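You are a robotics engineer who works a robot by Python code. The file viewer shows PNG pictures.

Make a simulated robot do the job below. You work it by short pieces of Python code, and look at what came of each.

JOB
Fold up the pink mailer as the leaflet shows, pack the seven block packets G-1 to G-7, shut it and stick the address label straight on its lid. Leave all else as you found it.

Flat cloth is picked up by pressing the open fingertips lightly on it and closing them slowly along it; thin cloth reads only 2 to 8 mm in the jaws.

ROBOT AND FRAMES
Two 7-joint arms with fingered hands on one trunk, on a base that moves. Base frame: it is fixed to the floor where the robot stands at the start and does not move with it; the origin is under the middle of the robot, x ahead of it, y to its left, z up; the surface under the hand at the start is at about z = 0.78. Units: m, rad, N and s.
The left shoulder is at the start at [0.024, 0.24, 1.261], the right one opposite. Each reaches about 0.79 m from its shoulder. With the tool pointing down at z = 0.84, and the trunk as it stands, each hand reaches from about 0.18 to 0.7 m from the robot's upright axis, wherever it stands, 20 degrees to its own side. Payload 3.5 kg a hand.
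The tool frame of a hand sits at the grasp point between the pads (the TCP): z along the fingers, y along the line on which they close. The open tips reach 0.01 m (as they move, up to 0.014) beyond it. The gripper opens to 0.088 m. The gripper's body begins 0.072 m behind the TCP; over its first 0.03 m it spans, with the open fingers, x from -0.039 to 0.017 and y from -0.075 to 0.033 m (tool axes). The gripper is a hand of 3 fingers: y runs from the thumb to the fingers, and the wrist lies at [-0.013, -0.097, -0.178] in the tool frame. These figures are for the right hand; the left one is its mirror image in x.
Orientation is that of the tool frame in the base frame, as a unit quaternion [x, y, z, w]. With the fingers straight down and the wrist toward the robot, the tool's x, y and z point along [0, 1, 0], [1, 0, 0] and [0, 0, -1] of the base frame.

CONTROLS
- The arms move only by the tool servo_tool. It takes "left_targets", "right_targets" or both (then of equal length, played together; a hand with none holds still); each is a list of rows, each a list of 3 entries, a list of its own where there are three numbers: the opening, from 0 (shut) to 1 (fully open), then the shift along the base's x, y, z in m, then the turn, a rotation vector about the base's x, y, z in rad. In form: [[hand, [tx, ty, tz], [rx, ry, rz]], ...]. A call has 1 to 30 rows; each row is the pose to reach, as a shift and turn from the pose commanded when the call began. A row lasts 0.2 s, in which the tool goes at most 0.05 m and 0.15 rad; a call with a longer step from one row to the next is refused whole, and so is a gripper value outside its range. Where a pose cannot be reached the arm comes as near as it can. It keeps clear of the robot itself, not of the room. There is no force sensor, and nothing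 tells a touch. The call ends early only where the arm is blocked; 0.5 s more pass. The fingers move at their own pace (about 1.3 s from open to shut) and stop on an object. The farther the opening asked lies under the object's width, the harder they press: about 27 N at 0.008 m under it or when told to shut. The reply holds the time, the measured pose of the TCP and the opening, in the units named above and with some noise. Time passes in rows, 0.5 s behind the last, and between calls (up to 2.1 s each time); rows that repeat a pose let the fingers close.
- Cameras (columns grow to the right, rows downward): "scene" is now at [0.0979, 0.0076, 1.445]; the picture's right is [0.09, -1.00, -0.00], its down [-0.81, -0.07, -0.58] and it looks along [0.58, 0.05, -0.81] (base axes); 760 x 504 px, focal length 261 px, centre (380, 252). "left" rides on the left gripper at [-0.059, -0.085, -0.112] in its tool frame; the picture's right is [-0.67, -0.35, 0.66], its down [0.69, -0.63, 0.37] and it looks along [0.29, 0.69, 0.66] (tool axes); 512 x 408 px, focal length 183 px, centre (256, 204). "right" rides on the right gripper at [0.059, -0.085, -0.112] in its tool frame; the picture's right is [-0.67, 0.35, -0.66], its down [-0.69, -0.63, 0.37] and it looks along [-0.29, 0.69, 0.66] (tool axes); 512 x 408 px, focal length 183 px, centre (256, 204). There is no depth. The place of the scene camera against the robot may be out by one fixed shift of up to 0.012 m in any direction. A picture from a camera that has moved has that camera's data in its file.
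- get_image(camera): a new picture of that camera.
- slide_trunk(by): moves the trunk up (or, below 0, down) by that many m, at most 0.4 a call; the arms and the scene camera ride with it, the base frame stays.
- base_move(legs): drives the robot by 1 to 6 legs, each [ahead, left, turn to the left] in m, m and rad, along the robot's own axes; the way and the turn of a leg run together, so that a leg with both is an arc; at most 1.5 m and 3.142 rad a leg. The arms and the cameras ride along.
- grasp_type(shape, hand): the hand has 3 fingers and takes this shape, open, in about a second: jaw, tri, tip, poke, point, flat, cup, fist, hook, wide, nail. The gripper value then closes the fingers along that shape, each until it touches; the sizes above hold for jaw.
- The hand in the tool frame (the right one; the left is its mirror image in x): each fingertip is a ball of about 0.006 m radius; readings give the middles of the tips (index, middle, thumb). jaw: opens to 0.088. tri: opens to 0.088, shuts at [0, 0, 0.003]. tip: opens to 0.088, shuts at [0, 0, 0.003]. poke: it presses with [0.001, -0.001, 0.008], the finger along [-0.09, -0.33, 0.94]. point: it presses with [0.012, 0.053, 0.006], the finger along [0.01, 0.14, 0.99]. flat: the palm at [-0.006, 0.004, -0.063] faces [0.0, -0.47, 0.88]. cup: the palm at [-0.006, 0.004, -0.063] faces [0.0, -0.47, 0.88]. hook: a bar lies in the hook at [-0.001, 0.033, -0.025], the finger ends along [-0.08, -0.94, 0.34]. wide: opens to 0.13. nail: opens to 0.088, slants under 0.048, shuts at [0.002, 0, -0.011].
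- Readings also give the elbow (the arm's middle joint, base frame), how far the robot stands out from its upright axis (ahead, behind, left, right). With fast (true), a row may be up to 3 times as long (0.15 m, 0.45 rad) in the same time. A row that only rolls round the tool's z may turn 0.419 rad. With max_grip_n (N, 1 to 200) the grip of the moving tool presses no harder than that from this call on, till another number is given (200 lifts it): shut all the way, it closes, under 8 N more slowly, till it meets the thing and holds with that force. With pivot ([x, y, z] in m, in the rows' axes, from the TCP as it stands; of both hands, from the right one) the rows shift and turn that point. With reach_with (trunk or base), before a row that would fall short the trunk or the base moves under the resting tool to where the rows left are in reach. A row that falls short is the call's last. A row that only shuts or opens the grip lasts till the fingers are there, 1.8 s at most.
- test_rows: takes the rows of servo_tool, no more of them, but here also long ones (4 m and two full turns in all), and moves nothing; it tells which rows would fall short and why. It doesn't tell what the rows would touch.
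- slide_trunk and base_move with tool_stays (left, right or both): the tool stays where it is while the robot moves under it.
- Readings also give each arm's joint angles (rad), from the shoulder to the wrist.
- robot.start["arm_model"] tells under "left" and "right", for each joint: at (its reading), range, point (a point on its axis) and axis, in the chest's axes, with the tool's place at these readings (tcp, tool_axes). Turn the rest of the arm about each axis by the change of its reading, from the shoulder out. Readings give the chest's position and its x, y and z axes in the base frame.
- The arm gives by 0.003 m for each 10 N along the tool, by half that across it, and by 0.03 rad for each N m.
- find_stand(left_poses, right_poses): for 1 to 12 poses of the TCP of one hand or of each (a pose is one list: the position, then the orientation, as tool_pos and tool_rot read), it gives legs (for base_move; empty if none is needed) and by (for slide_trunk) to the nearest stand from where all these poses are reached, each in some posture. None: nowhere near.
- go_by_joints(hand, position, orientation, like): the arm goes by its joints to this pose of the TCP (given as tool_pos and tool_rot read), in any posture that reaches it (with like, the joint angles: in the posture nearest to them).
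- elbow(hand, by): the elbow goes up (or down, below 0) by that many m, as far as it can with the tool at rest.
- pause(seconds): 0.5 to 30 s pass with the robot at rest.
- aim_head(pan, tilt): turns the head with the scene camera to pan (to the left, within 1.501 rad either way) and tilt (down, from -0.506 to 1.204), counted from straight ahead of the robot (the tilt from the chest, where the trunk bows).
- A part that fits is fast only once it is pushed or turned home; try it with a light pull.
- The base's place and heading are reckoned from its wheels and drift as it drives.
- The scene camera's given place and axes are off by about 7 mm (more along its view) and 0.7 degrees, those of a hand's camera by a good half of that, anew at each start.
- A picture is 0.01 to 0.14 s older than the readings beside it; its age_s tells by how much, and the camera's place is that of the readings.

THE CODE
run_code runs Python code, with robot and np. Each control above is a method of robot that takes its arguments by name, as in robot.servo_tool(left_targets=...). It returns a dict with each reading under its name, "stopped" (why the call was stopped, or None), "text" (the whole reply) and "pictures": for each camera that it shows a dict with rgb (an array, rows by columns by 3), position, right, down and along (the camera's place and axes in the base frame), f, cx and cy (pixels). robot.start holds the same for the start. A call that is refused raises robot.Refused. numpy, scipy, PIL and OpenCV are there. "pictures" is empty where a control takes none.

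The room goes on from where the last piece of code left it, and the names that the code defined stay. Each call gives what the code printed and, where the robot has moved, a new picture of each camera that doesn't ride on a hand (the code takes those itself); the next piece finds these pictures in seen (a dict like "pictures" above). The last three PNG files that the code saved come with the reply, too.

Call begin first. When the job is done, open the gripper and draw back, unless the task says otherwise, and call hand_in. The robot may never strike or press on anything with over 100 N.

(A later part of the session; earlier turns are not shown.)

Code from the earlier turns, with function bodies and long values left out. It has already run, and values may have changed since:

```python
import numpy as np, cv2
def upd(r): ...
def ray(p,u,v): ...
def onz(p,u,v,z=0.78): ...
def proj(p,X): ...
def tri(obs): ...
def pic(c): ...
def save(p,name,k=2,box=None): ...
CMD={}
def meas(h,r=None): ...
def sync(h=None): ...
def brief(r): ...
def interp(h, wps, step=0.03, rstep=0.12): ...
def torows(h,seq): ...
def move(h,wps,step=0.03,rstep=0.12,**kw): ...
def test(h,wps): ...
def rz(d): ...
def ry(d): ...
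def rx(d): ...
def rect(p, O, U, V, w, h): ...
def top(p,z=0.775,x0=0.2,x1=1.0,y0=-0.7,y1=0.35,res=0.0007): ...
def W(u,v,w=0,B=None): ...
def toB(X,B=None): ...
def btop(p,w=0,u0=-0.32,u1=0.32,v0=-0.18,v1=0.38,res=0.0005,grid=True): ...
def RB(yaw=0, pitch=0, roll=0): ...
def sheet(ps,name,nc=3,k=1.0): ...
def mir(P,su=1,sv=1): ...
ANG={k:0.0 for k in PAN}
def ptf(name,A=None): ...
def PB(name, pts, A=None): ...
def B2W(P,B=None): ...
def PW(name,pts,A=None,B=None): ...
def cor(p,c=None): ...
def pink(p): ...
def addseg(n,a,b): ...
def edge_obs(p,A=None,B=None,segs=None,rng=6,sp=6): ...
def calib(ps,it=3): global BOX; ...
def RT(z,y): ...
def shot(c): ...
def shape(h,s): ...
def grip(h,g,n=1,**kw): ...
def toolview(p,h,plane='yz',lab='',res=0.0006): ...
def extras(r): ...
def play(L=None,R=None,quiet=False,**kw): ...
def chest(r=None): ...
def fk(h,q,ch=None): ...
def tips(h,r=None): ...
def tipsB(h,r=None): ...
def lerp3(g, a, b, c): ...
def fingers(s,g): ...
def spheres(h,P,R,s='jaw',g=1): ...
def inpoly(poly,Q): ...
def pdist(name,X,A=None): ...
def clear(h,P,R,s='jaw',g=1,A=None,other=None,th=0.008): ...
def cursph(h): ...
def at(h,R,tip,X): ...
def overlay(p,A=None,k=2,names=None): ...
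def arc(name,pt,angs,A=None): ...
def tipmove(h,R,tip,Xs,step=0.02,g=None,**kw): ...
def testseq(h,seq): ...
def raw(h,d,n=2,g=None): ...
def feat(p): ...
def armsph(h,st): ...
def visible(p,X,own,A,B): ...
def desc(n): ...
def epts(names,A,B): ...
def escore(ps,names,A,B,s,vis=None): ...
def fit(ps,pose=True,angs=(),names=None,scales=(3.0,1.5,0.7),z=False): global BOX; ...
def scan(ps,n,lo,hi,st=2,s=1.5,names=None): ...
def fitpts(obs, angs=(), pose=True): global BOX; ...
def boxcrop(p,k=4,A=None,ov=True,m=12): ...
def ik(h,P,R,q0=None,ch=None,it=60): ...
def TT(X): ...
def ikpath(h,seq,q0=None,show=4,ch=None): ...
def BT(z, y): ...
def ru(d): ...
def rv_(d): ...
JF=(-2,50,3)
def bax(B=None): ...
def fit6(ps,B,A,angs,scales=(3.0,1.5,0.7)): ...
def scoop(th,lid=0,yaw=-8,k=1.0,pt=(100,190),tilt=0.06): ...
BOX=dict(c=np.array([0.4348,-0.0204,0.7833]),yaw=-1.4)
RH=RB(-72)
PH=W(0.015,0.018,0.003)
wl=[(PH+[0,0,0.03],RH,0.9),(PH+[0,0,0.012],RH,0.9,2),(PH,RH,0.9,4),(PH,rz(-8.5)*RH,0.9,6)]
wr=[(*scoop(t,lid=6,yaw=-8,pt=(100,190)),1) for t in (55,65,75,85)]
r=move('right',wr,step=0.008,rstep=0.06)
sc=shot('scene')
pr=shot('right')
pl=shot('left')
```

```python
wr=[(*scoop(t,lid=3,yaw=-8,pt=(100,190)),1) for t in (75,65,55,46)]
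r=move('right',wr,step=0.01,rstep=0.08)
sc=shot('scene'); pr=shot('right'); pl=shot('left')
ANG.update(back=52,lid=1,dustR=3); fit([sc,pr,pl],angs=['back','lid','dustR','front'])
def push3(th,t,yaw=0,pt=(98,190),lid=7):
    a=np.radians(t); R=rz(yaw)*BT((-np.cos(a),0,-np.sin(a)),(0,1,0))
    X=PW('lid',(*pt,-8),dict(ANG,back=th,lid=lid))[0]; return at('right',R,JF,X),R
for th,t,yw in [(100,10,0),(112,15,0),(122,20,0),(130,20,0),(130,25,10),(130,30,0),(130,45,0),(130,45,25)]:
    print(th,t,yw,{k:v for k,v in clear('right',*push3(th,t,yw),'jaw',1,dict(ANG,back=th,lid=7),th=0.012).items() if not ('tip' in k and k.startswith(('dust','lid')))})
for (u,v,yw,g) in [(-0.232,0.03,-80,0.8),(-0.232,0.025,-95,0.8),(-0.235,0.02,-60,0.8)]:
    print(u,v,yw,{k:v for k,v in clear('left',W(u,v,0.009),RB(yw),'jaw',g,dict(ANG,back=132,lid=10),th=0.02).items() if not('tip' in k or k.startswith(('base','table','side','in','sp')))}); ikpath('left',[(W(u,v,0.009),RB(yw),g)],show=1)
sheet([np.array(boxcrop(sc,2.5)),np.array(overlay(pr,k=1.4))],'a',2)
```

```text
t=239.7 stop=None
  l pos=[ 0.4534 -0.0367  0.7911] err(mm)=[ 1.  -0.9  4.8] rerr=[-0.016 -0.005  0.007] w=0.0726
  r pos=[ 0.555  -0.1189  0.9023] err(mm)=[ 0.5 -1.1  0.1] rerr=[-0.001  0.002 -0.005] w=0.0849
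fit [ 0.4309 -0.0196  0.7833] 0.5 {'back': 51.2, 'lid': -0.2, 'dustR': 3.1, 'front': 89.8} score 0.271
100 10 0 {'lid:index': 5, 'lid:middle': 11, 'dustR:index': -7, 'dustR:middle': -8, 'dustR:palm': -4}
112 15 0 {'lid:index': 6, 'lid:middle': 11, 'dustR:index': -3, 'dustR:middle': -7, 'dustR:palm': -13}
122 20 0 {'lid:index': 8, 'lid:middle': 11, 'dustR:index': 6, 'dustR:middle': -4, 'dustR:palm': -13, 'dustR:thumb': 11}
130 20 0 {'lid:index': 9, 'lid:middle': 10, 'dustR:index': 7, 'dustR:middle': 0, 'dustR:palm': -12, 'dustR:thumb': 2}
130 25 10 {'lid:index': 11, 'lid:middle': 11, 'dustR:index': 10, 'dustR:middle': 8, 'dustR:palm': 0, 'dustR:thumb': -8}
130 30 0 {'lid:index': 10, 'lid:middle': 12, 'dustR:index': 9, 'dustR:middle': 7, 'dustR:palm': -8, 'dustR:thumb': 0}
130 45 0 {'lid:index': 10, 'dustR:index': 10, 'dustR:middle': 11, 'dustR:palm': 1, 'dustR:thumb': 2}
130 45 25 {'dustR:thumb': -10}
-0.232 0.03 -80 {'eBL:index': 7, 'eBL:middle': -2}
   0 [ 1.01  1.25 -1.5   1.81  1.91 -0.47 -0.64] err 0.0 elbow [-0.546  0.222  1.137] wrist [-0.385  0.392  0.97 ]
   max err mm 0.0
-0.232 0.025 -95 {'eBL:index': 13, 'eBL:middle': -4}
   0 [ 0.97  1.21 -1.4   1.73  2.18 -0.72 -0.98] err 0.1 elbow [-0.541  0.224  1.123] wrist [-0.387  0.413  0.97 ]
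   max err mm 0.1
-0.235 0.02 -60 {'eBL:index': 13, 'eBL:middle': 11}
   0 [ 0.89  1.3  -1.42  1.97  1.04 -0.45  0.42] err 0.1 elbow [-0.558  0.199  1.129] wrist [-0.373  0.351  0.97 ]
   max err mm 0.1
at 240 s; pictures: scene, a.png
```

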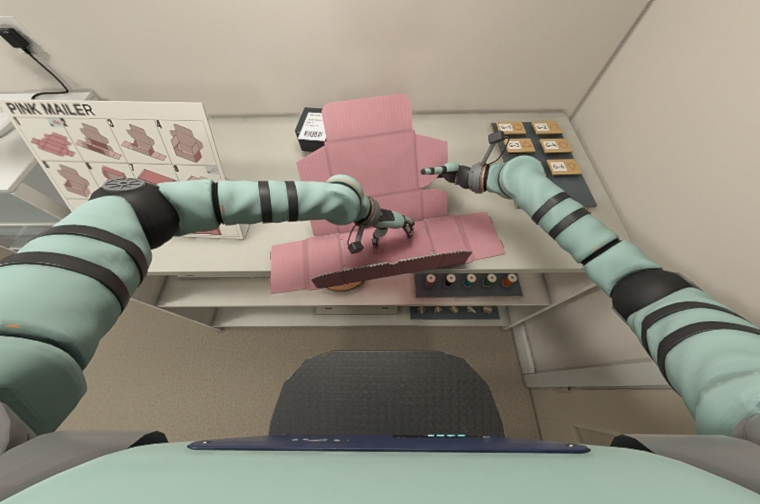

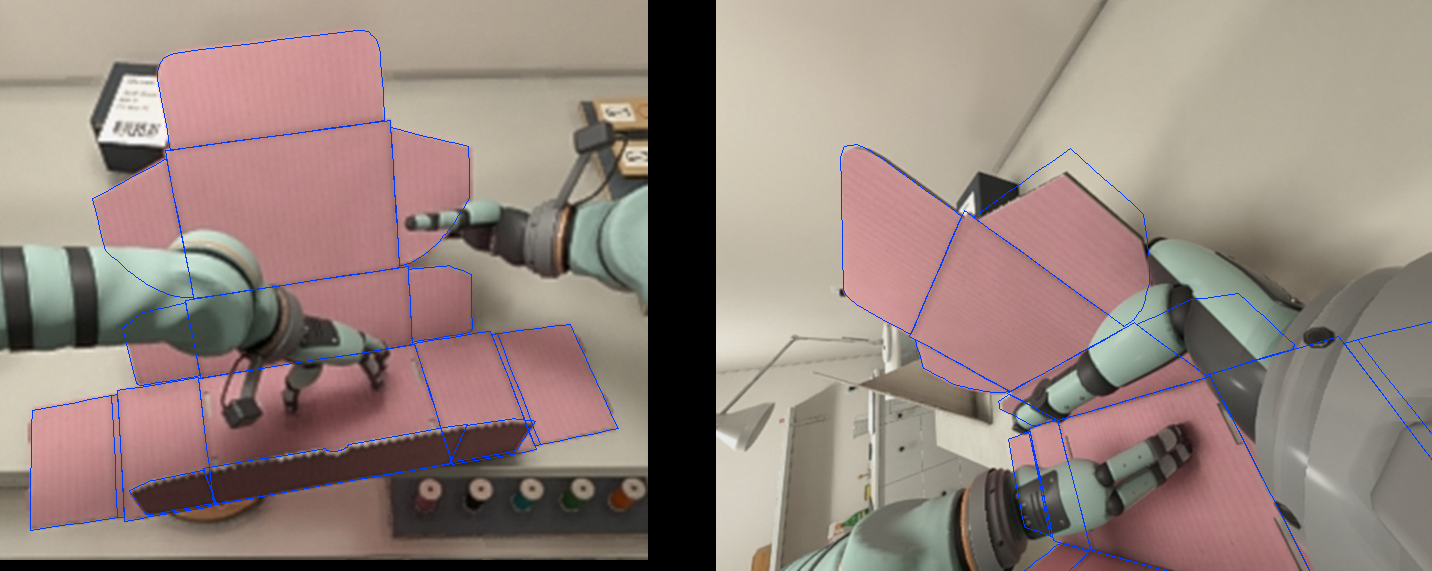

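```python
ANG.update(dustR=10)
RH=RB(-80); PH=W(-0.24,0.033,0.001)
wl=[(CMD['left'][0]+[0,0,0.02],None,0.7),(W(-0.03,0.0,0.11),RH,0.7),(W(-0.24,0.01,0.11),RH,0.7),(PH+[0,0,0.03],RH,0.7),(PH+[0,0,0.012],RH,0.7,2),(PH,RH,0.7,4)]
sq=interp('left',wl,0.025)
print([c for c in [{k:v for k,v in clear('left',P,R,'jaw',0.7,th=0.005).items() if not k.startswith(('base','table','side','in','sp'))} for P,R,g in sq] if c])
assert testseq('left',sq)
r=play(L=sq); print(tipsB('left'))
wr=[(*scoop(t,lid=6,yaw=-8,pt=(100,190)),1) for t in (55,65,75,85)]+[(*push3(th,t,yw),1) for th,t,yw in [(95,10,0),(103,18,2),(110,26,4)]]
assert testseq('right',interp('right',wr,0.01))
r=move('right',wr,step=0.01,rstep=0.08); print(tipsB('right'),r['stands out'])
sc=shot('scene'); pr=shot('right'); pl=shot('left')
ANG.update(back=110,lid=7,dustR=18); fit([sc,pr,pl],angs=['back','lid','dustR','front'])
sheet([np.array(boxcrop(sc,2.5)),np.array(overlay(pl,k=1.4))],'a',2)
```

```text
[]
test left : every row is in reach
t=247.8 stop=None
  l pos=[0.4623 0.2195 0.7923] err(mm)=[ 0.5 -1.2  8. ] rerr=[-0.005 -0.007 -0.005] w=0.059
  r pos=[ 0.5547 -0.1179  0.9026] err(mm)=[ 0.2 -0.1  0.4] rerr=[-0.005 -0.002  0.001] w=0.0863
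[[-202.3   35.     6. ]
 [-205.4   48.8    6.1]
 [-275.9   27.8    6. ]]
test right : every row is in reach
t=252.7 stop=None
  l pos=[0.4623 0.2196 0.7925] err(mm)=[ 0.5 -1.1  8.2] rerr=[-0.005 -0.011 -0.009] w=0.0606
  r pos=[ 0.4118 -0.1244  0.9037] err(mm)=[-1.6 -1.4  2.5] rerr=[ 0.004 -0.005 -0.003] w=0.0853
[[ 96.4  20.9 123.7]
 [102.5  30.5 110.1]
 [107.4 -70.2 120.2]] [0.501, 0.254, 0.561, 0.5]
fit [ 0.425  -0.0192  0.7833] 0.16 {'back': 113.8, 'lid': 0.4, 'dustR': 17.6, 'front': 84.4} score 0.213
at 253 s; pictures: scene, a.png
```

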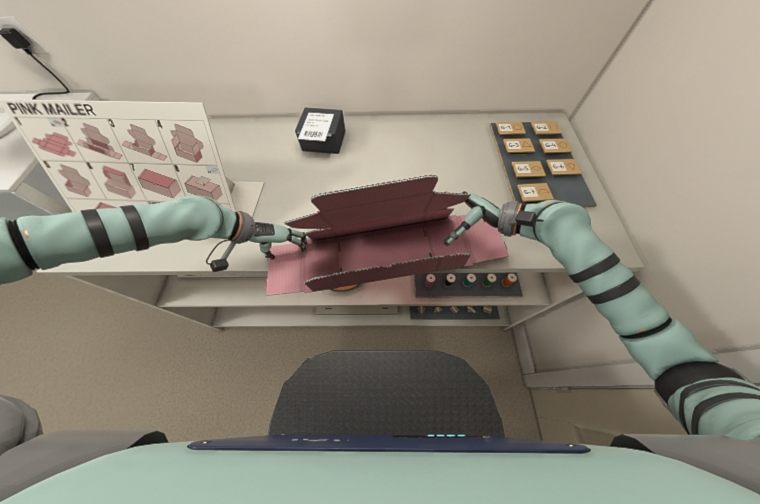

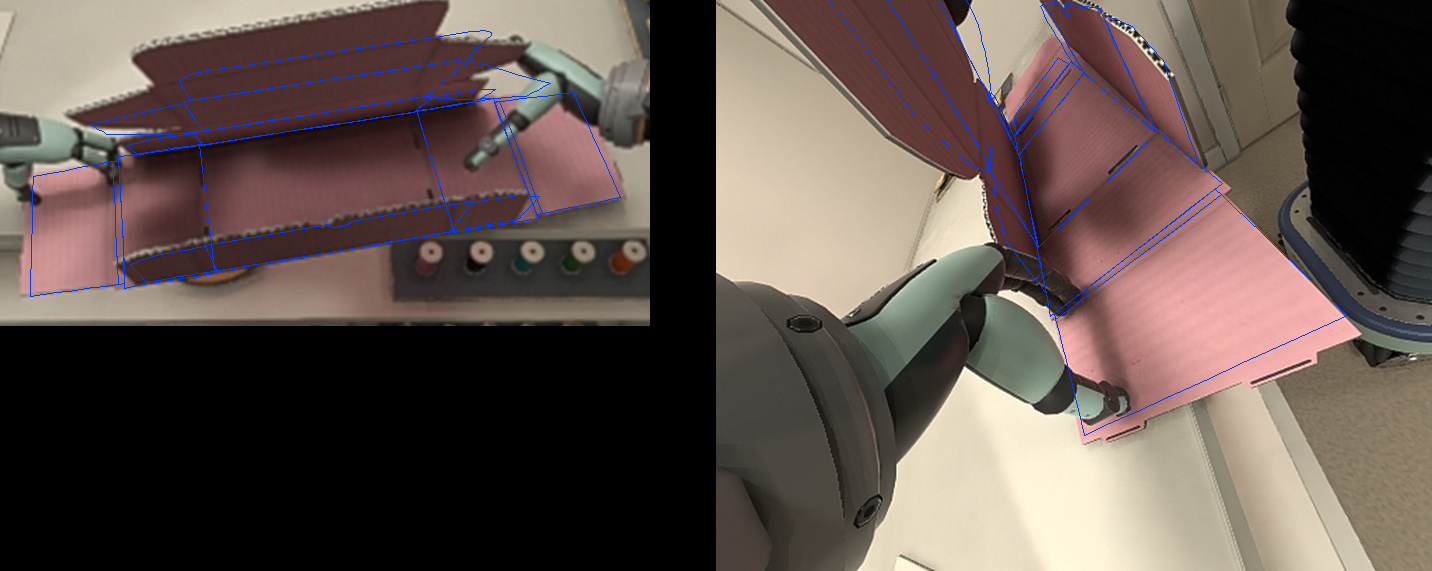

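```python
Bt=dict(c=np.array([0.427,-0.015,0.795]),yaw=0.3,tilt=[0,0]); At=dict(ANG,back=104,lid=5,dustR=18,front=89,sideL=-5)
At,Bt=fit6([sc,pr,pl],Bt,At,['back','lid','front','dustR','sideL','inL']); print(Bt,{k:round(v,1) for k,v in At.items() if v})
Bs=BOX; BOX=Bt; sheet([np.array(boxcrop(sc,2.5,At,m=25)),np.array(overlay(pr,At,k=1.4)),np.array(overlay(pl,At,k=1.4))],'a',2); BOX=Bs
```

```text
{'c': array([ 0.4198, -0.0123,  0.7943]), 'yaw': np.float64(-1.3270798291807882), 'tilt': array([ 0.4255, -3.633 ])} {'front': np.float64(89.8), 'back': np.float64(101.9), 'lid': np.float64(1.3), 'dustR': np.float64(18.8), 'sideL': np.float64(-1.4), 'inL': np.float64(1.0)}
at 253 s; pictures: a.png
```

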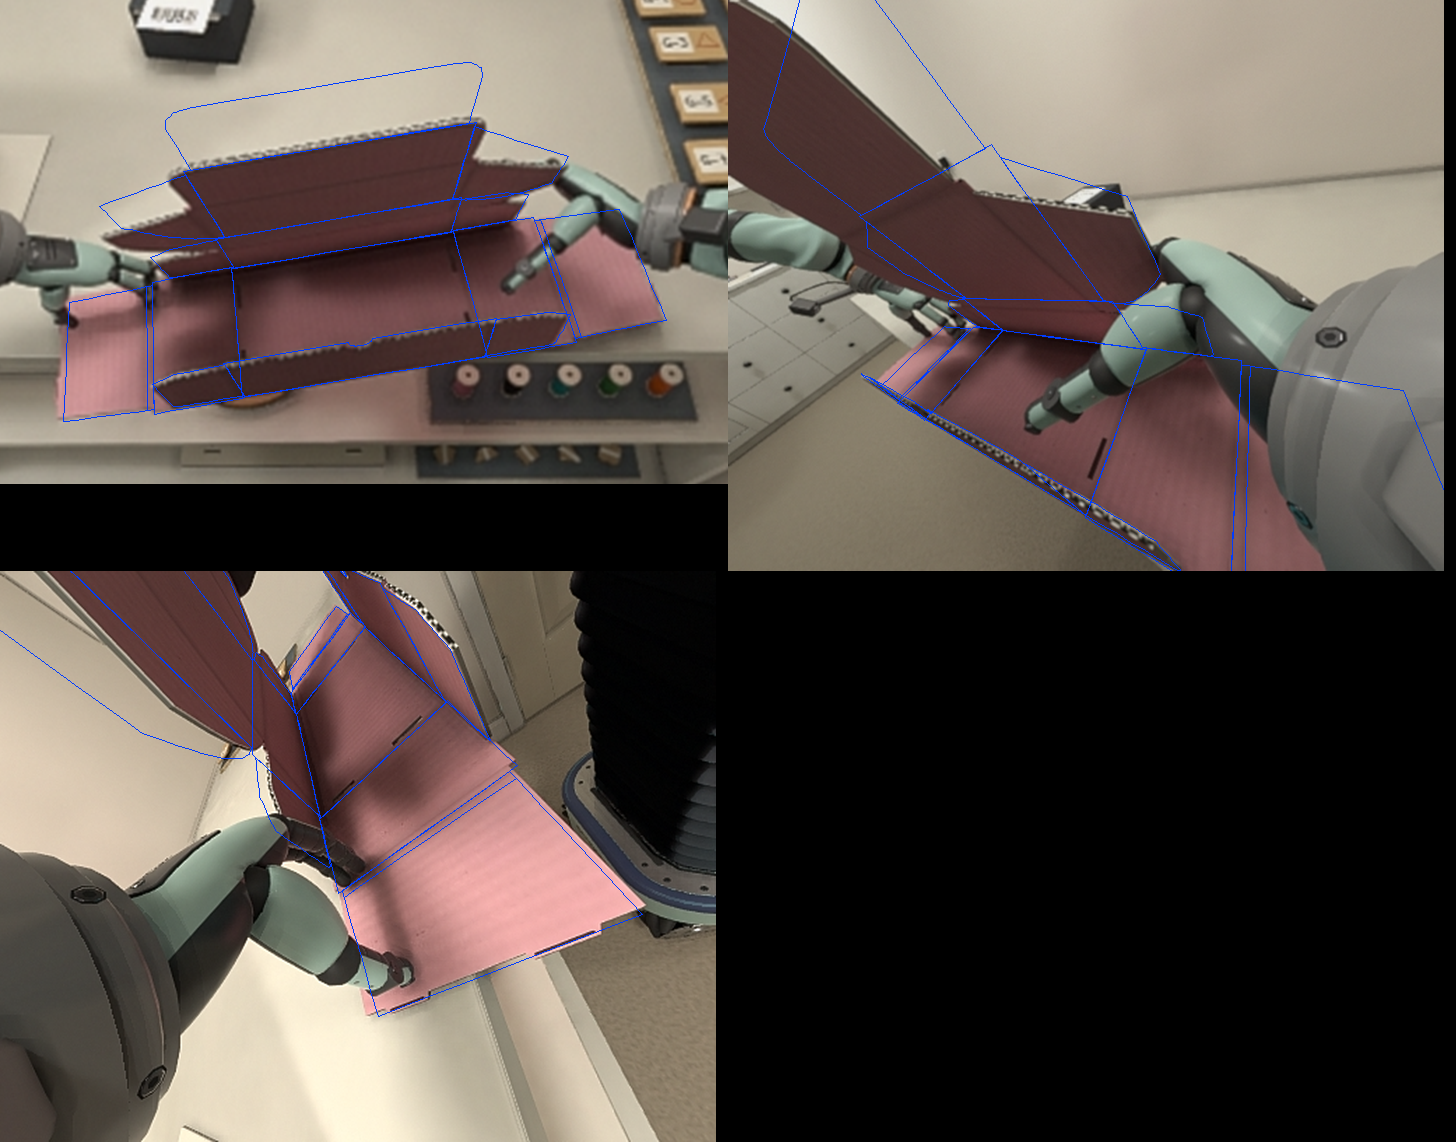

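```python
At.update(back=104,lid=11); At,Bt=fit6([sc,pr,pl],Bt,At,['back','lid','front','dustR','sideL','inL']); print(Bt,{k:round(float(v),1) for k,v in At.items() if v})
X=tips('right'); T=ptf('lid',At); print('tips on lid',np.round((toB(X,Bt)-T[:3,3])@T[:3,:3]*1000))
BOX=dict(c=np.array([Bt['c'][0],Bt['c'][1],0.7833]),yaw=Bt['yaw'])
wr=[(*push3(th,t,yw,pt=(98,v),lid=10),1) for th,t,yw,v in [(108,28,4,180),(116,34,6,176),(124,40,8,176)]]
for w in wr: print(np.round(toB(w[0]+w[1].apply(np.array(JF)/1000))*1000))
print(tipsB('right'))
assert testseq('right',interp('right',wr,0.01))
r=move('right',wr,step=0.006,rstep=0.06); print(tipsB('right'),r['stands out'])
sc=shot('scene'); pr=shot('right'); pl=shot('left')
Bt=dict(BOX,tilt=[0,0]); At.update(back=124,lid=11,sideL=0,inL=0); At,Bt=fit6([sc,pr,pl],Bt,At,['back','lid','front','dustR']); print(Bt,{k:round(float(v),1) for k,v in At.items() if v})
Bs=BOX; BOX=Bt; sheet([np.array(boxcrop(sc,2.5,At,m=25)),np.array(overlay(pl,At,k=1.4))],'a',2); BOX=Bs
```

```text
{'c': array([ 0.42  , -0.0127,  0.7943]), 'yaw': np.float64(-1.2529586868098481), 'tilt': array([ 0.0069, -3.8713])} {'front': 89.0, 'back': 104.4, 'lid': 9.2, 'dustR': 18.8, 'sideL': 1.1, 'inL': 1.8}
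tips on lid [[110. 181.   3.]
 [115. 165.  -1.]
 [123. 214.  88.]]
[ 98.  38. 107.]
[98. 26. 98.]
[98. 13. 91.]
[[102.4  34.9 123.7]
 [108.2  44.7 110.1]
 [116.2 -55.9 120.2]]
test right : every row is in reach
t=255.0 stop=None
  l pos=[0.4619 0.2195 0.7925] err(mm)=[ 0.1 -1.2  8.2] rerr=[-0.009 -0.011 -0.005] w=0.0597
  r pos=[ 0.3789 -0.1194  0.8815] err(mm)=[-2.2 -1.6  3.7] rerr=[ 0.012 -0.01  -0.007] w=0.0803
[[ 95.9   2.6  99.9]
 [104.3  10.9  89.8]
 [113.6 -88.7  97.5]] [0.468, 0.254, 0.56, 0.519]
{'c': array([ 0.4145, -0.0116,  0.7838]), 'yaw': np.float64(-3.397163948683059), 'tilt': array([ 0.2404, -1.7733])} {'front': 87.1, 'back': 121.8, 'lid': 5.8, 'dustR': 18.7}
at 256 s; pictures: scene, a.png
```

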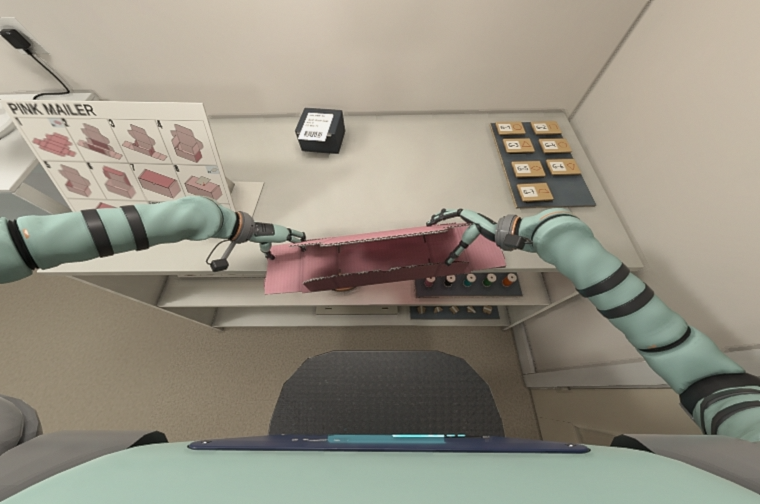

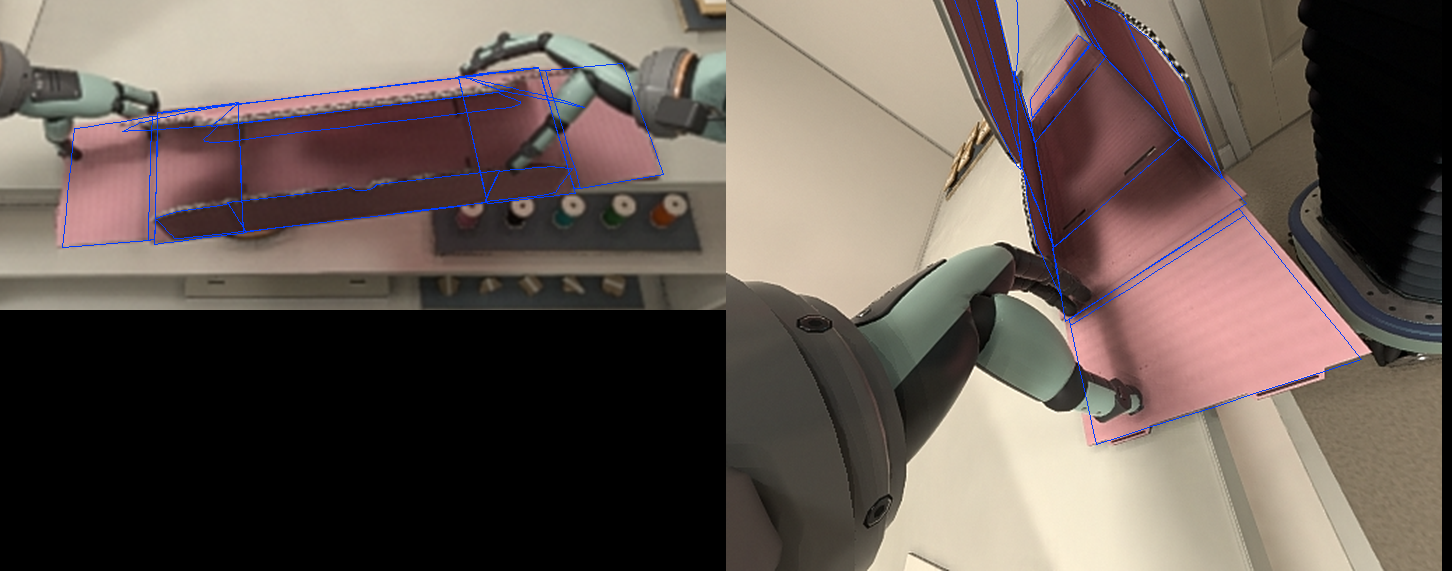

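```python
P,R,_=CMD['right']; U_,V_,Z_=bax()
r=move('right',[(P-V_*0.011-Z_*0.012,R,1,4)],step=0.006); print(tipsB('right'))
sc=shot('scene'); pr=shot('right'); pl=shot('left')
Bt=dict(c=np.array([0.413,-0.0116,0.7833]),yaw=-3.8,tilt=[0,0]); At.update(back=129,lid=7); At,Bt=fit6([sc,pr,pl],Bt,At,['back','lid','front','dustR']); print(Bt,{k:round(float(v),1) for k,v in At.items() if v})
Bs=BOX; BOX=Bt; sheet([np.array(boxcrop(sc,2.5,At,m=25)),np.array(overlay(pl,At,k=1.4))],'a',2)
BOX=dict(c=np.array([Bt['c'][0],Bt['c'][1],0.7833]),yaw=Bt['yaw'])
wr=[(*push3(th,t,yw,pt=(100,v),lid=l),1) for th,t,yw,v,l in [(120,38,8,176,6),(110,30,6,178,4),(100,22,4,180,2),(90,15,2,182,0),(75,10,0,185,0)]]
r=move('right',wr,step=0.008,rstep=0.08); upd(robot.pause(seconds=1))
sc=shot('scene'); pr=shot('right'); pl=shot('left')
ANG.update(back=87,lid=0,dustR=8,front=89); fit([sc,pr,pl],angs=['back','lid','dustR','front'])
sheet([np.array(boxcrop(sc,2.5)),np.array(overlay(pl,k=1.4))],'b',2)
```

```text
t=256.9 stop=None
  l pos=[0.462  0.2197 0.7927] err(mm)=[ 0.2 -1.   8.4] rerr=[-0.011 -0.015  0.001] w=0.0605
  r pos=[ 0.3682 -0.121   0.8708] err(mm)=[-1.9 -3.4  5. ] rerr=[ 0.011 -0.015 -0.008] w=0.0805
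[[ 97.2 -10.4  89.4]
 [106.2   0.3  79.4]
 [115.4 -99.4  86.6]]
{'c': array([ 0.4108, -0.0114,  0.782 ]), 'yaw': np.float64(-3.968785784061201), 'tilt': array([-0.1091,  0.6653])} {'front': 87.8, 'back': 128.8, 'lid': 7.0, 'dustR': 18.6}
t=263.9 stop=None
  l pos=[0.4622 0.2203 0.7927] err(mm)=[ 0.4 -0.4  8.4] rerr=[-0.009 -0.011 -0.003] w=0.0635
  r pos=[ 0.4606 -0.1198  0.8952] err(mm)=[-0.2 -2.   0.1] rerr=[ 0.002 -0.003 -0.005] w=0.0826
fit [ 0.4102 -0.0083  0.7833] -4.18 {'back': 96.5, 'lid': 1.6, 'dustR': 8.2, 'front': 87.1} score 0.275
at 265 s; pictures: scene, a.png, b.png
```

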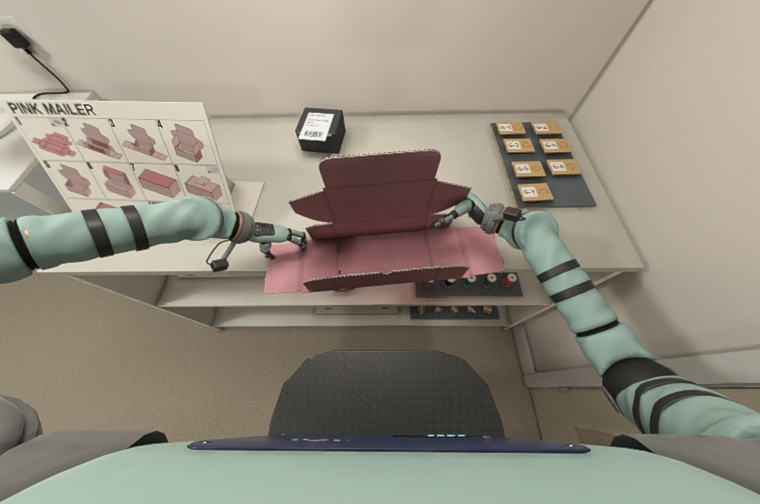

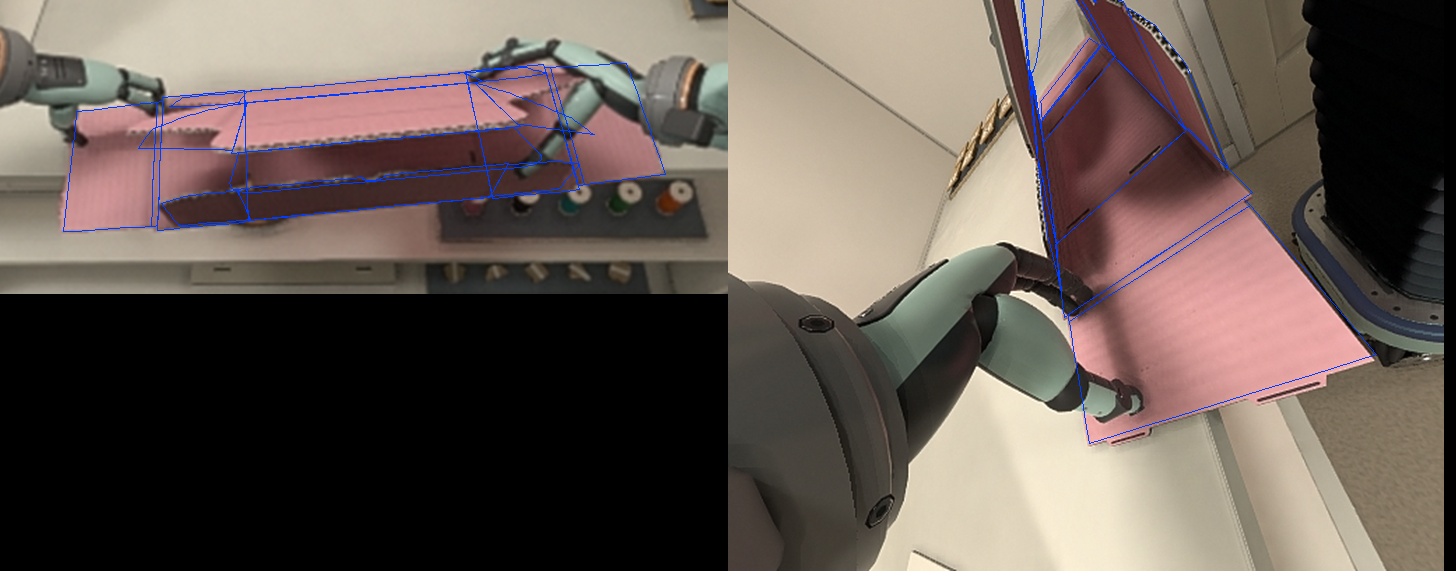

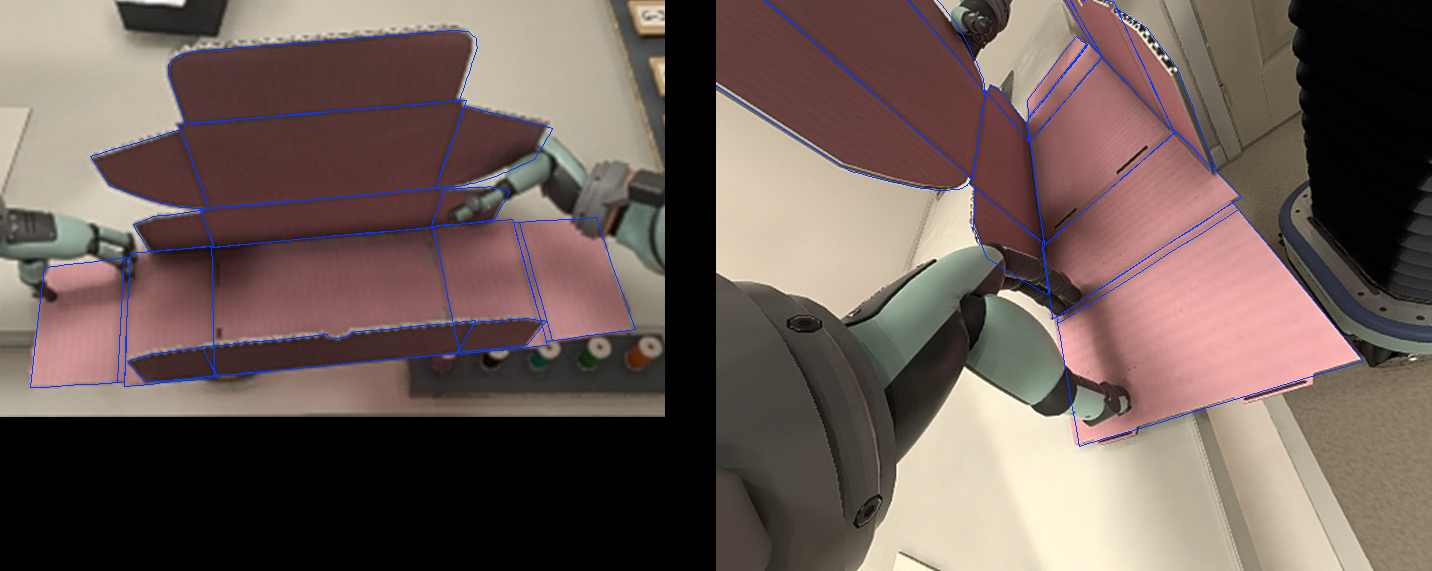

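```python
P,R,_=CMD['right']; U_,V_,Z_=bax()
r=move('right',[(P+U_*0.05+V_*0.015,R),(P+U_*0.12+V_*0.0+Z_*0.02,R)],step=0.015); upd(robot.pause(seconds=3))
sc=shot('scene'); pr=shot('right'); pl=shot('left')
ANG.update(back=94); fit([sc,pr,pl],angs=['back','lid','dustR','front'])
sheet([np.array(boxcrop(sc,2.5)),np.array(overlay(pr,k=1.4))],'b',2)
```

```text
t=267.9 stop=None
  l pos=[0.4631 0.219  0.7915] err(mm)=[ 1.3 -1.7  7.2] rerr=[-0.009 -0.011 -0.001] w=0.06
  r pos=[ 0.4502 -0.2365  0.9138] err(mm)=[-1.9  1.  -1.3] rerr=[ 0.002 -0.005 -0.005] w=0.0826
fit [ 0.4096 -0.0089  0.7833] -4.38 {'back': 95.7, 'lid': 2.0, 'dustR': 7.7, 'front': 87.0} score 0.272
at 271 s; pictures: scene, b.png
```

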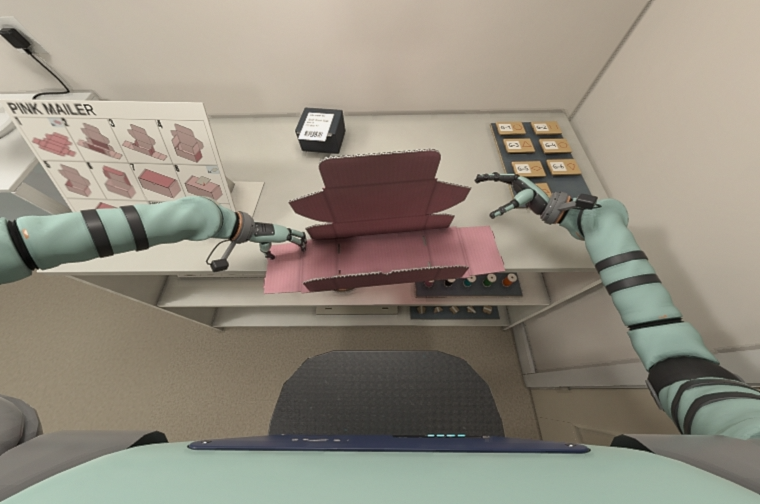

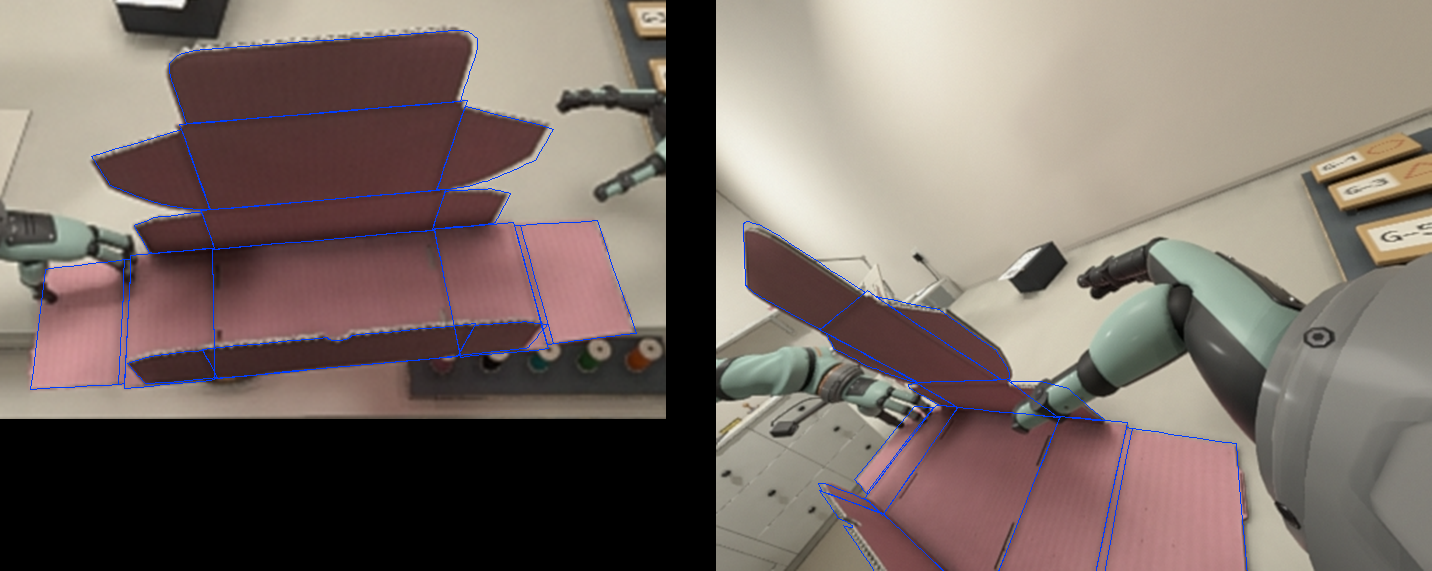

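```python
JT=(0,-50,1)
def unfold(d):
    A=dict(ANG,back=95.7-d,lid=2-0.5*d,dustR=7.7-0.66*d)
    R=ru(-0.8*max(d,0))*BT((-np.cos(0.15),0,-np.sin(0.15)),(0,1,0))
    return at('right',R,JT,PW('dustR',(158,230,6),A)[0]),R,A
for d in (-5,10,25): P,R,A=unfold(d); print(d,np.round(toB(P)*1000),clear('right',P,R,'jaw',1,A if d>0 else ANG,th=0.01))
P,R,_=unfold(-6); U_,V_,Z_=bax()
wr=[(P+U_*0.05,R,1),(P,R,1)]+[(*unfold(d)[:2],1) for d in (0,8,16,25)]
assert testseq('right',interp('right',wr,0.01))
r=move('right',wr,step=0.012,rstep=0.08); upd(robot.pause(seconds=3))
s1=shot('scene'); r1=shot('right'); l1=shot('left')
r=move('right',[(*unfold(d)[:2],1) for d in (16,8,0,-6)],step=0.012,rstep=0.08); upd(robot.pause(seconds=2))
sc=shot('scene'); pr=shot('right'); pl=shot('left')
ANG.update(unfold(24)[2]); fit([s1,r1,l1],angs=['back','lid','dustR']); i1=boxcrop(s1,2.5)
ANG.update(back=90,lid=-1,dustR=3); fit([sc,pr,pl],angs=['back','lid','dustR','front'])
sheet([np.array(i1),np.array(boxcrop(sc,2.5))],'b',2)
```

```text
-5 [157.  68. 152.] {'dustR:thumb': 9}
10 [159. 128. 154.] {'dustR:thumb': -5, 'dustR:thumb_tip': -3}
25 [159. 185. 127.] {'dustR:thumb': -2, 'dustR:thumb_tip': -1}
test right : every row is in reach
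t=275.7 stop=None
  l pos=[0.4631 0.219  0.7918] err(mm)=[ 1.3 -1.7  7.5] rerr=[-0.005 -0.011  0.001] w=0.0613
  r pos=[ 0.58   -0.1815  0.9099] err(mm)=[-1.8  0.3 -0.6] rerr=[-0.001 -0.001 -0.002] w=0.0822
t=282.5 stop=None
  l pos=[0.4626 0.2188 0.7932] err(mm)=[ 0.8 -1.9  8.9] rerr=[-0.007 -0.013  0.003] w=0.0611
  r pos=[ 0.4593 -0.1714  0.9347] err(mm)=[-2.6 -1.4  0.8] rerr=[-0.004 -0.002 -0.002] w=0.0806
fit [ 0.4105 -0.0091  0.7833] -4.2 {'back': 66.4, 'lid': -6.4, 'dustR': -8.1} score 0.264
fit [ 0.4104 -0.0089  0.7833] -4.27 {'back': 81.6, 'lid': -3.2, 'dustR': 1.1, 'front': 89.7} score 0.301
at 285 s; pictures: scene, b.png
```

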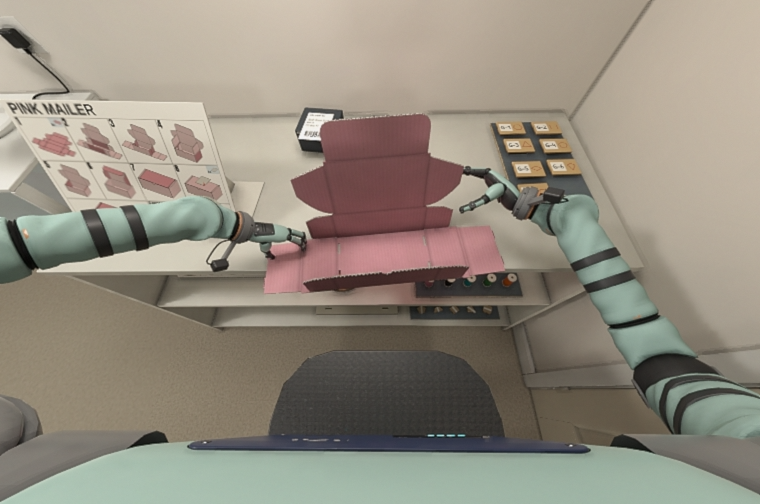

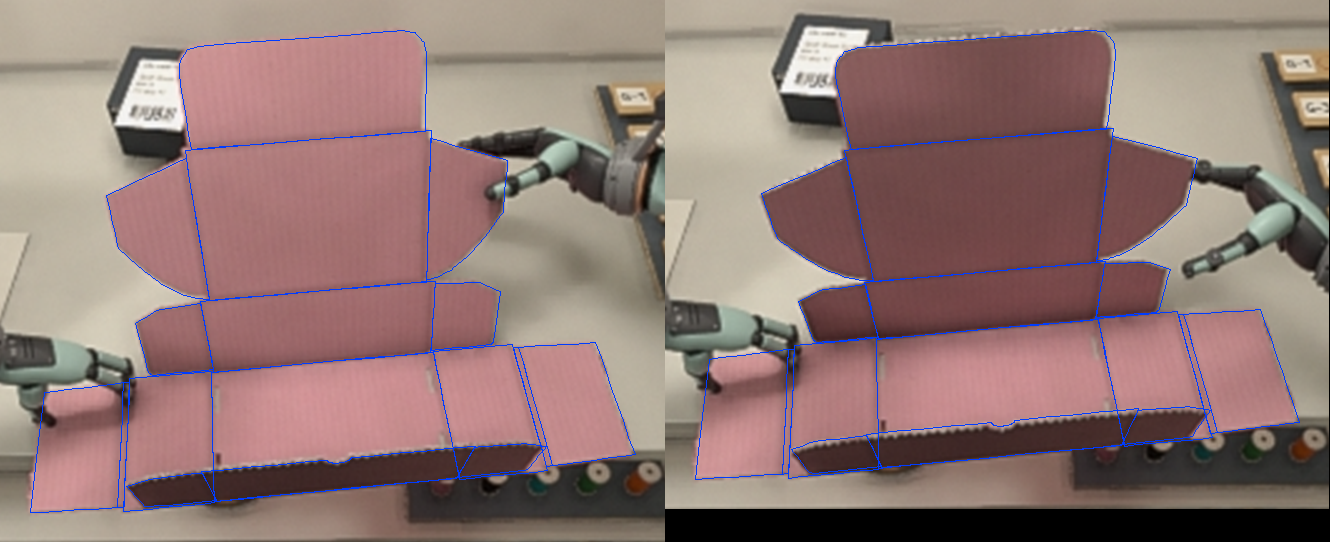

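```python
def nud(th): return push3(th,15,24,pt=(92,170),lid=-2)
for th in (82,100): print(clear('right',*nud(th),'jaw',1,dict(ANG,back=th,lid=-2),th=0.008))
P,R=nud(72); 
wr=[(CMD['right'][0]+U_*0.04,None,1),(P+U_*0.09,R,1),(P,R,1)]+[(*nud(t),1) for t in (80,86,92,97,100,100)]
sq=interp('right',wr,0.012); print([c for c in [clear('right',P_,R_,'jaw',1,th=0.003) for P_,R_,g in sq[:-8]] if c])
assert testseq('right',sq)
r=play(R=sq); upd(robot.pause(seconds=2))
s1=shot('scene'); r1=shot('right'); l1=shot('left')
r=move('right',[(*nud(t),1) for t in (94,88,82,76)],step=0.012,rstep=0.08); upd(robot.pause(seconds=2))
sc=shot('scene'); pr=shot('right'); pl=shot('left')
ANG.update(back=99,lid=-1); fit([s1,r1,l1],angs=['back','lid','dustR']); i1=boxcrop(s1,2.5)
ANG.update(back=88,lid=-2,dustR=1); fit([sc,pr,pl],angs=['back','lid','dustR','front'])
sheet([np.array(i1),np.array(boxcrop(sc,2.5))],'b',2)
```

```text
{'lid:index': 2, 'lid:index_tip': -1, 'lid:middle_tip': 2, 'dustR:index': 1, 'dustR:index_tip': 0, 'dustR:middle_tip': 7, 'dustR:palm': -4}
{'back:middle_tip': 7, 'lid:index': 5, 'lid:index_tip': 1, 'lid:middle_tip': 0, 'dustR:index': 5, 'dustR:index_tip': 3, 'dustR:middle_tip': 5, 'dustR:palm': 1}
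[]
test right : every row is in reach
t=292.8 stop=None
  l pos=[0.4631 0.2182 0.7928] err(mm)=[ 1.3 -2.5  8.5] rerr=[-0.007 -0.011  0.001] w=0.0636
  r pos=[ 0.4172 -0.1253  0.8877] err(mm)=[-0.7 -1.   1.7] rerr=[ 0.001 -0.003 -0.007] w=0.0814
t=296.9 stop=None
  l pos=[0.4631 0.2187 0.7926] err(mm)=[ 1.3 -2.   8.3] rerr=[-0.003 -0.008 -0.001] w=0.0631
  r pos=[ 0.4592 -0.128   0.8829] err(mm)=[-0.  -0.6  1.9] rerr=[ 0.003 -0.002 -0.005] w=0.0814
fit [ 0.41   -0.0089  0.7833] -4.24 {'back': 98.9, 'lid': -0.9, 'dustR': 1.2} score 0.285
fit [ 0.4107 -0.009   0.7833] -4.27 {'back': 83.4, 'lid': -0.7, 'dustR': 3.8, 'front': 90.2} score 0.289
at 300 s; pictures: scene, b.png
```

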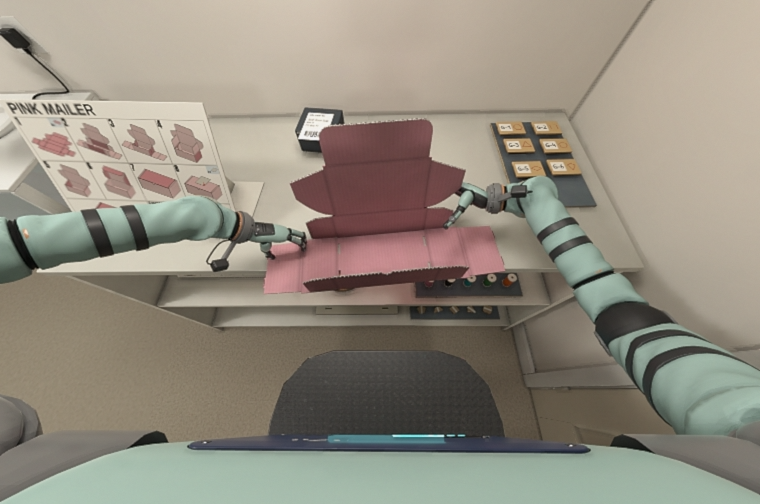

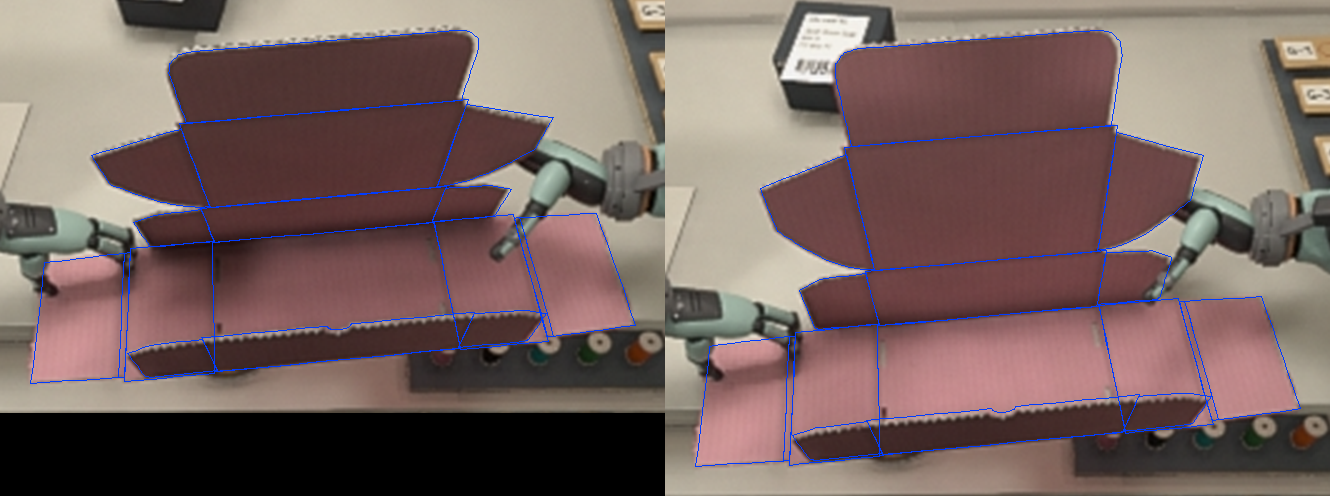

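```python
def nud(th): return push3(th,15+max(0,th-100),24,pt=(92,170),lid=-1)
print(clear('right',*nud(114),'jaw',1,dict(ANG,back=114,lid=-1),th=0.008))
r=move('right',[(*nud(t),1) for t in (84,92,100,106,111,114,114)],step=0.012); upd(robot.pause(seconds=1))
s1=shot('scene'); r1=shot('right'); l1=shot('left')
P,R=nud(78)
r=move('right',[(*nud(t),1) for t in (106,98,90,84,78)]+[(P+U_*0.04+V_*0.005,R,1)],step=0.012,rstep=0.08); upd(robot.pause(seconds=2))
sc=shot('scene'); pr=shot('right'); pl=shot('left')
ANG.update(back=112,lid=0); fit([s1,r1,l1],angs=['back','lid','dustR']); i1=boxcrop(s1,2.5)
ANG.update(back=88,lid=-1,dustR=1); fit([sc,pr,pl],angs=['back','lid','dustR','front'])
sheet([np.array(i1),np.array(boxcrop(sc,2.5))],'b',2)
```

```text
{'back:middle_tip': 7, 'lid:index': 7, 'lid:index_tip': 2, 'lid:middle_tip': -1, 'dustR:index': 7, 'dustR:index_tip': 6, 'dustR:middle_tip': 4, 'dustR:palm': 4, 'dustR:thumb': -3}
t=304.9 stop=None
  l pos=[0.463  0.2186 0.7924] err(mm)=[ 1.2 -2.1  8.1] rerr=[-0.005 -0.009  0.003] w=0.0609
  r pos=[ 0.3926 -0.1221  0.882 ] err(mm)=[-1.2 -0.2  0.6] rerr=[-0.004 -0.004 -0.005] w=0.0813
t=309.9 stop=None
  l pos=[0.4628 0.2187 0.7926] err(mm)=[ 1.  -2.   8.3] rerr=[-0.005 -0.009  0.001] w=0.0621
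  r pos=[ 0.4565 -0.1703  0.8819] err(mm)=[-1.4 -2.8 -0.3] rerr=[-0.001 -0.005 -0.   ] w=0.0815
fit [ 0.4097 -0.0078  0.7833] -4.41 {'back': 112.6, 'lid': -0.3, 'dustR': 3.8} score 0.293
fit [ 0.4095 -0.0077  0.7833] -4.48 {'back': 85.6, 'lid': -3.3, 'dustR': 1.1, 'front': 89.8} score 0.294
at 313 s; pictures: scene, b.png
```

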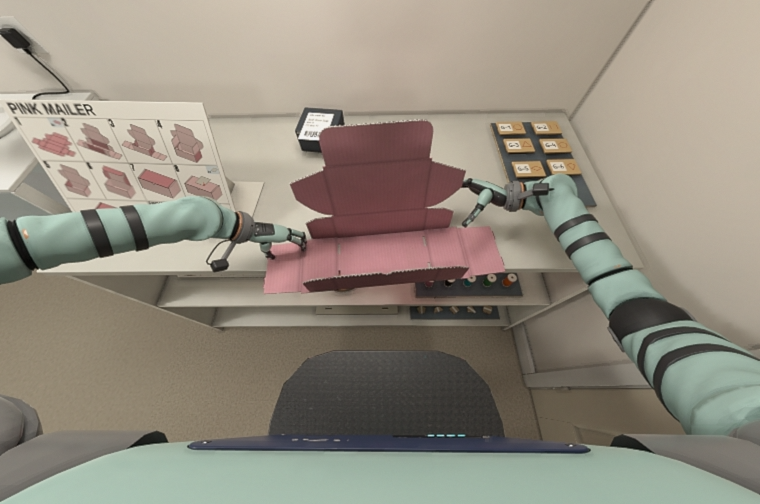

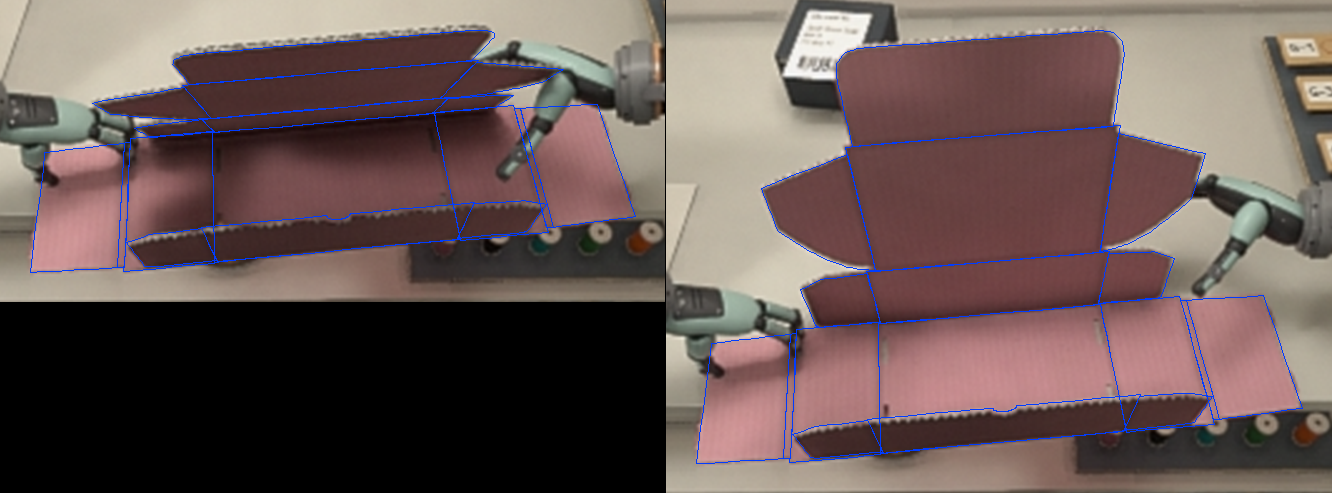

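```python
P,R=nud(78)
r=move('right',[(P,R,1)]+[(*nud(t),1) for t in (86,94,102,110,116,121,121)],step=0.012); upd(robot.pause(seconds=1))
s1=shot('scene'); r1=shot('right'); l1=shot('left')
r=move('right',[(*nud(t),1) for t in (114,106,98,90,84,78)]+[(P+U_*0.04+V_*0.005,R,1),(P+U_*0.11+Z_*0.02,R,1)],step=0.012,rstep=0.08); upd(robot.pause(seconds=1))
sc=shot('scene'); pr=shot('right'); pl=shot('left')
ANG.update(back=119,lid=0); fit([s1,r1,l1],angs=['back','lid','dustR'])
ANG.update(back=88,lid=-2,dustR=2); fit([sc,pr,pl],angs=['back','lid','dustR','front'])
sheet([np.array(overlay(pr,k=1.4)),np.array(overlay(pl,k=1.4))],'b',2)
```

```text
t=318.2 stop=None
  l pos=[0.463  0.2175 0.7927] err(mm)=[ 1.2 -3.2  8.4] rerr=[-0.003 -0.008 -0.001] w=0.0615
  r pos=[ 0.3793 -0.1211  0.8767] err(mm)=[-1.4 -1.8 -0.1] rerr=[ 0.006 -0.005 -0.004] w=0.0814
t=325.4 stop=None
  l pos=[0.4633 0.2173 0.7928] err(mm)=[ 1.5 -3.4  8.5] rerr=[-0.003 -0.008  0.001] w=0.0598
  r pos=[ 0.4461 -0.2378  0.9025] err(mm)=[ 0.2 -2.   0.3] rerr=[-0.    -0.004  0.   ] w=0.0883
fit [ 0.4045 -0.0062  0.7833] -5.81 {'back': 118.0, 'lid': -2.7, 'dustR': -1.5} score 0.309
fit [ 0.4045 -0.0064  0.7833] -5.64 {'back': 87.4, 'lid': -1.5, 'dustR': 1.9, 'front': 90.4} score 0.292
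at 326 s; pictures: scene, b.png
```

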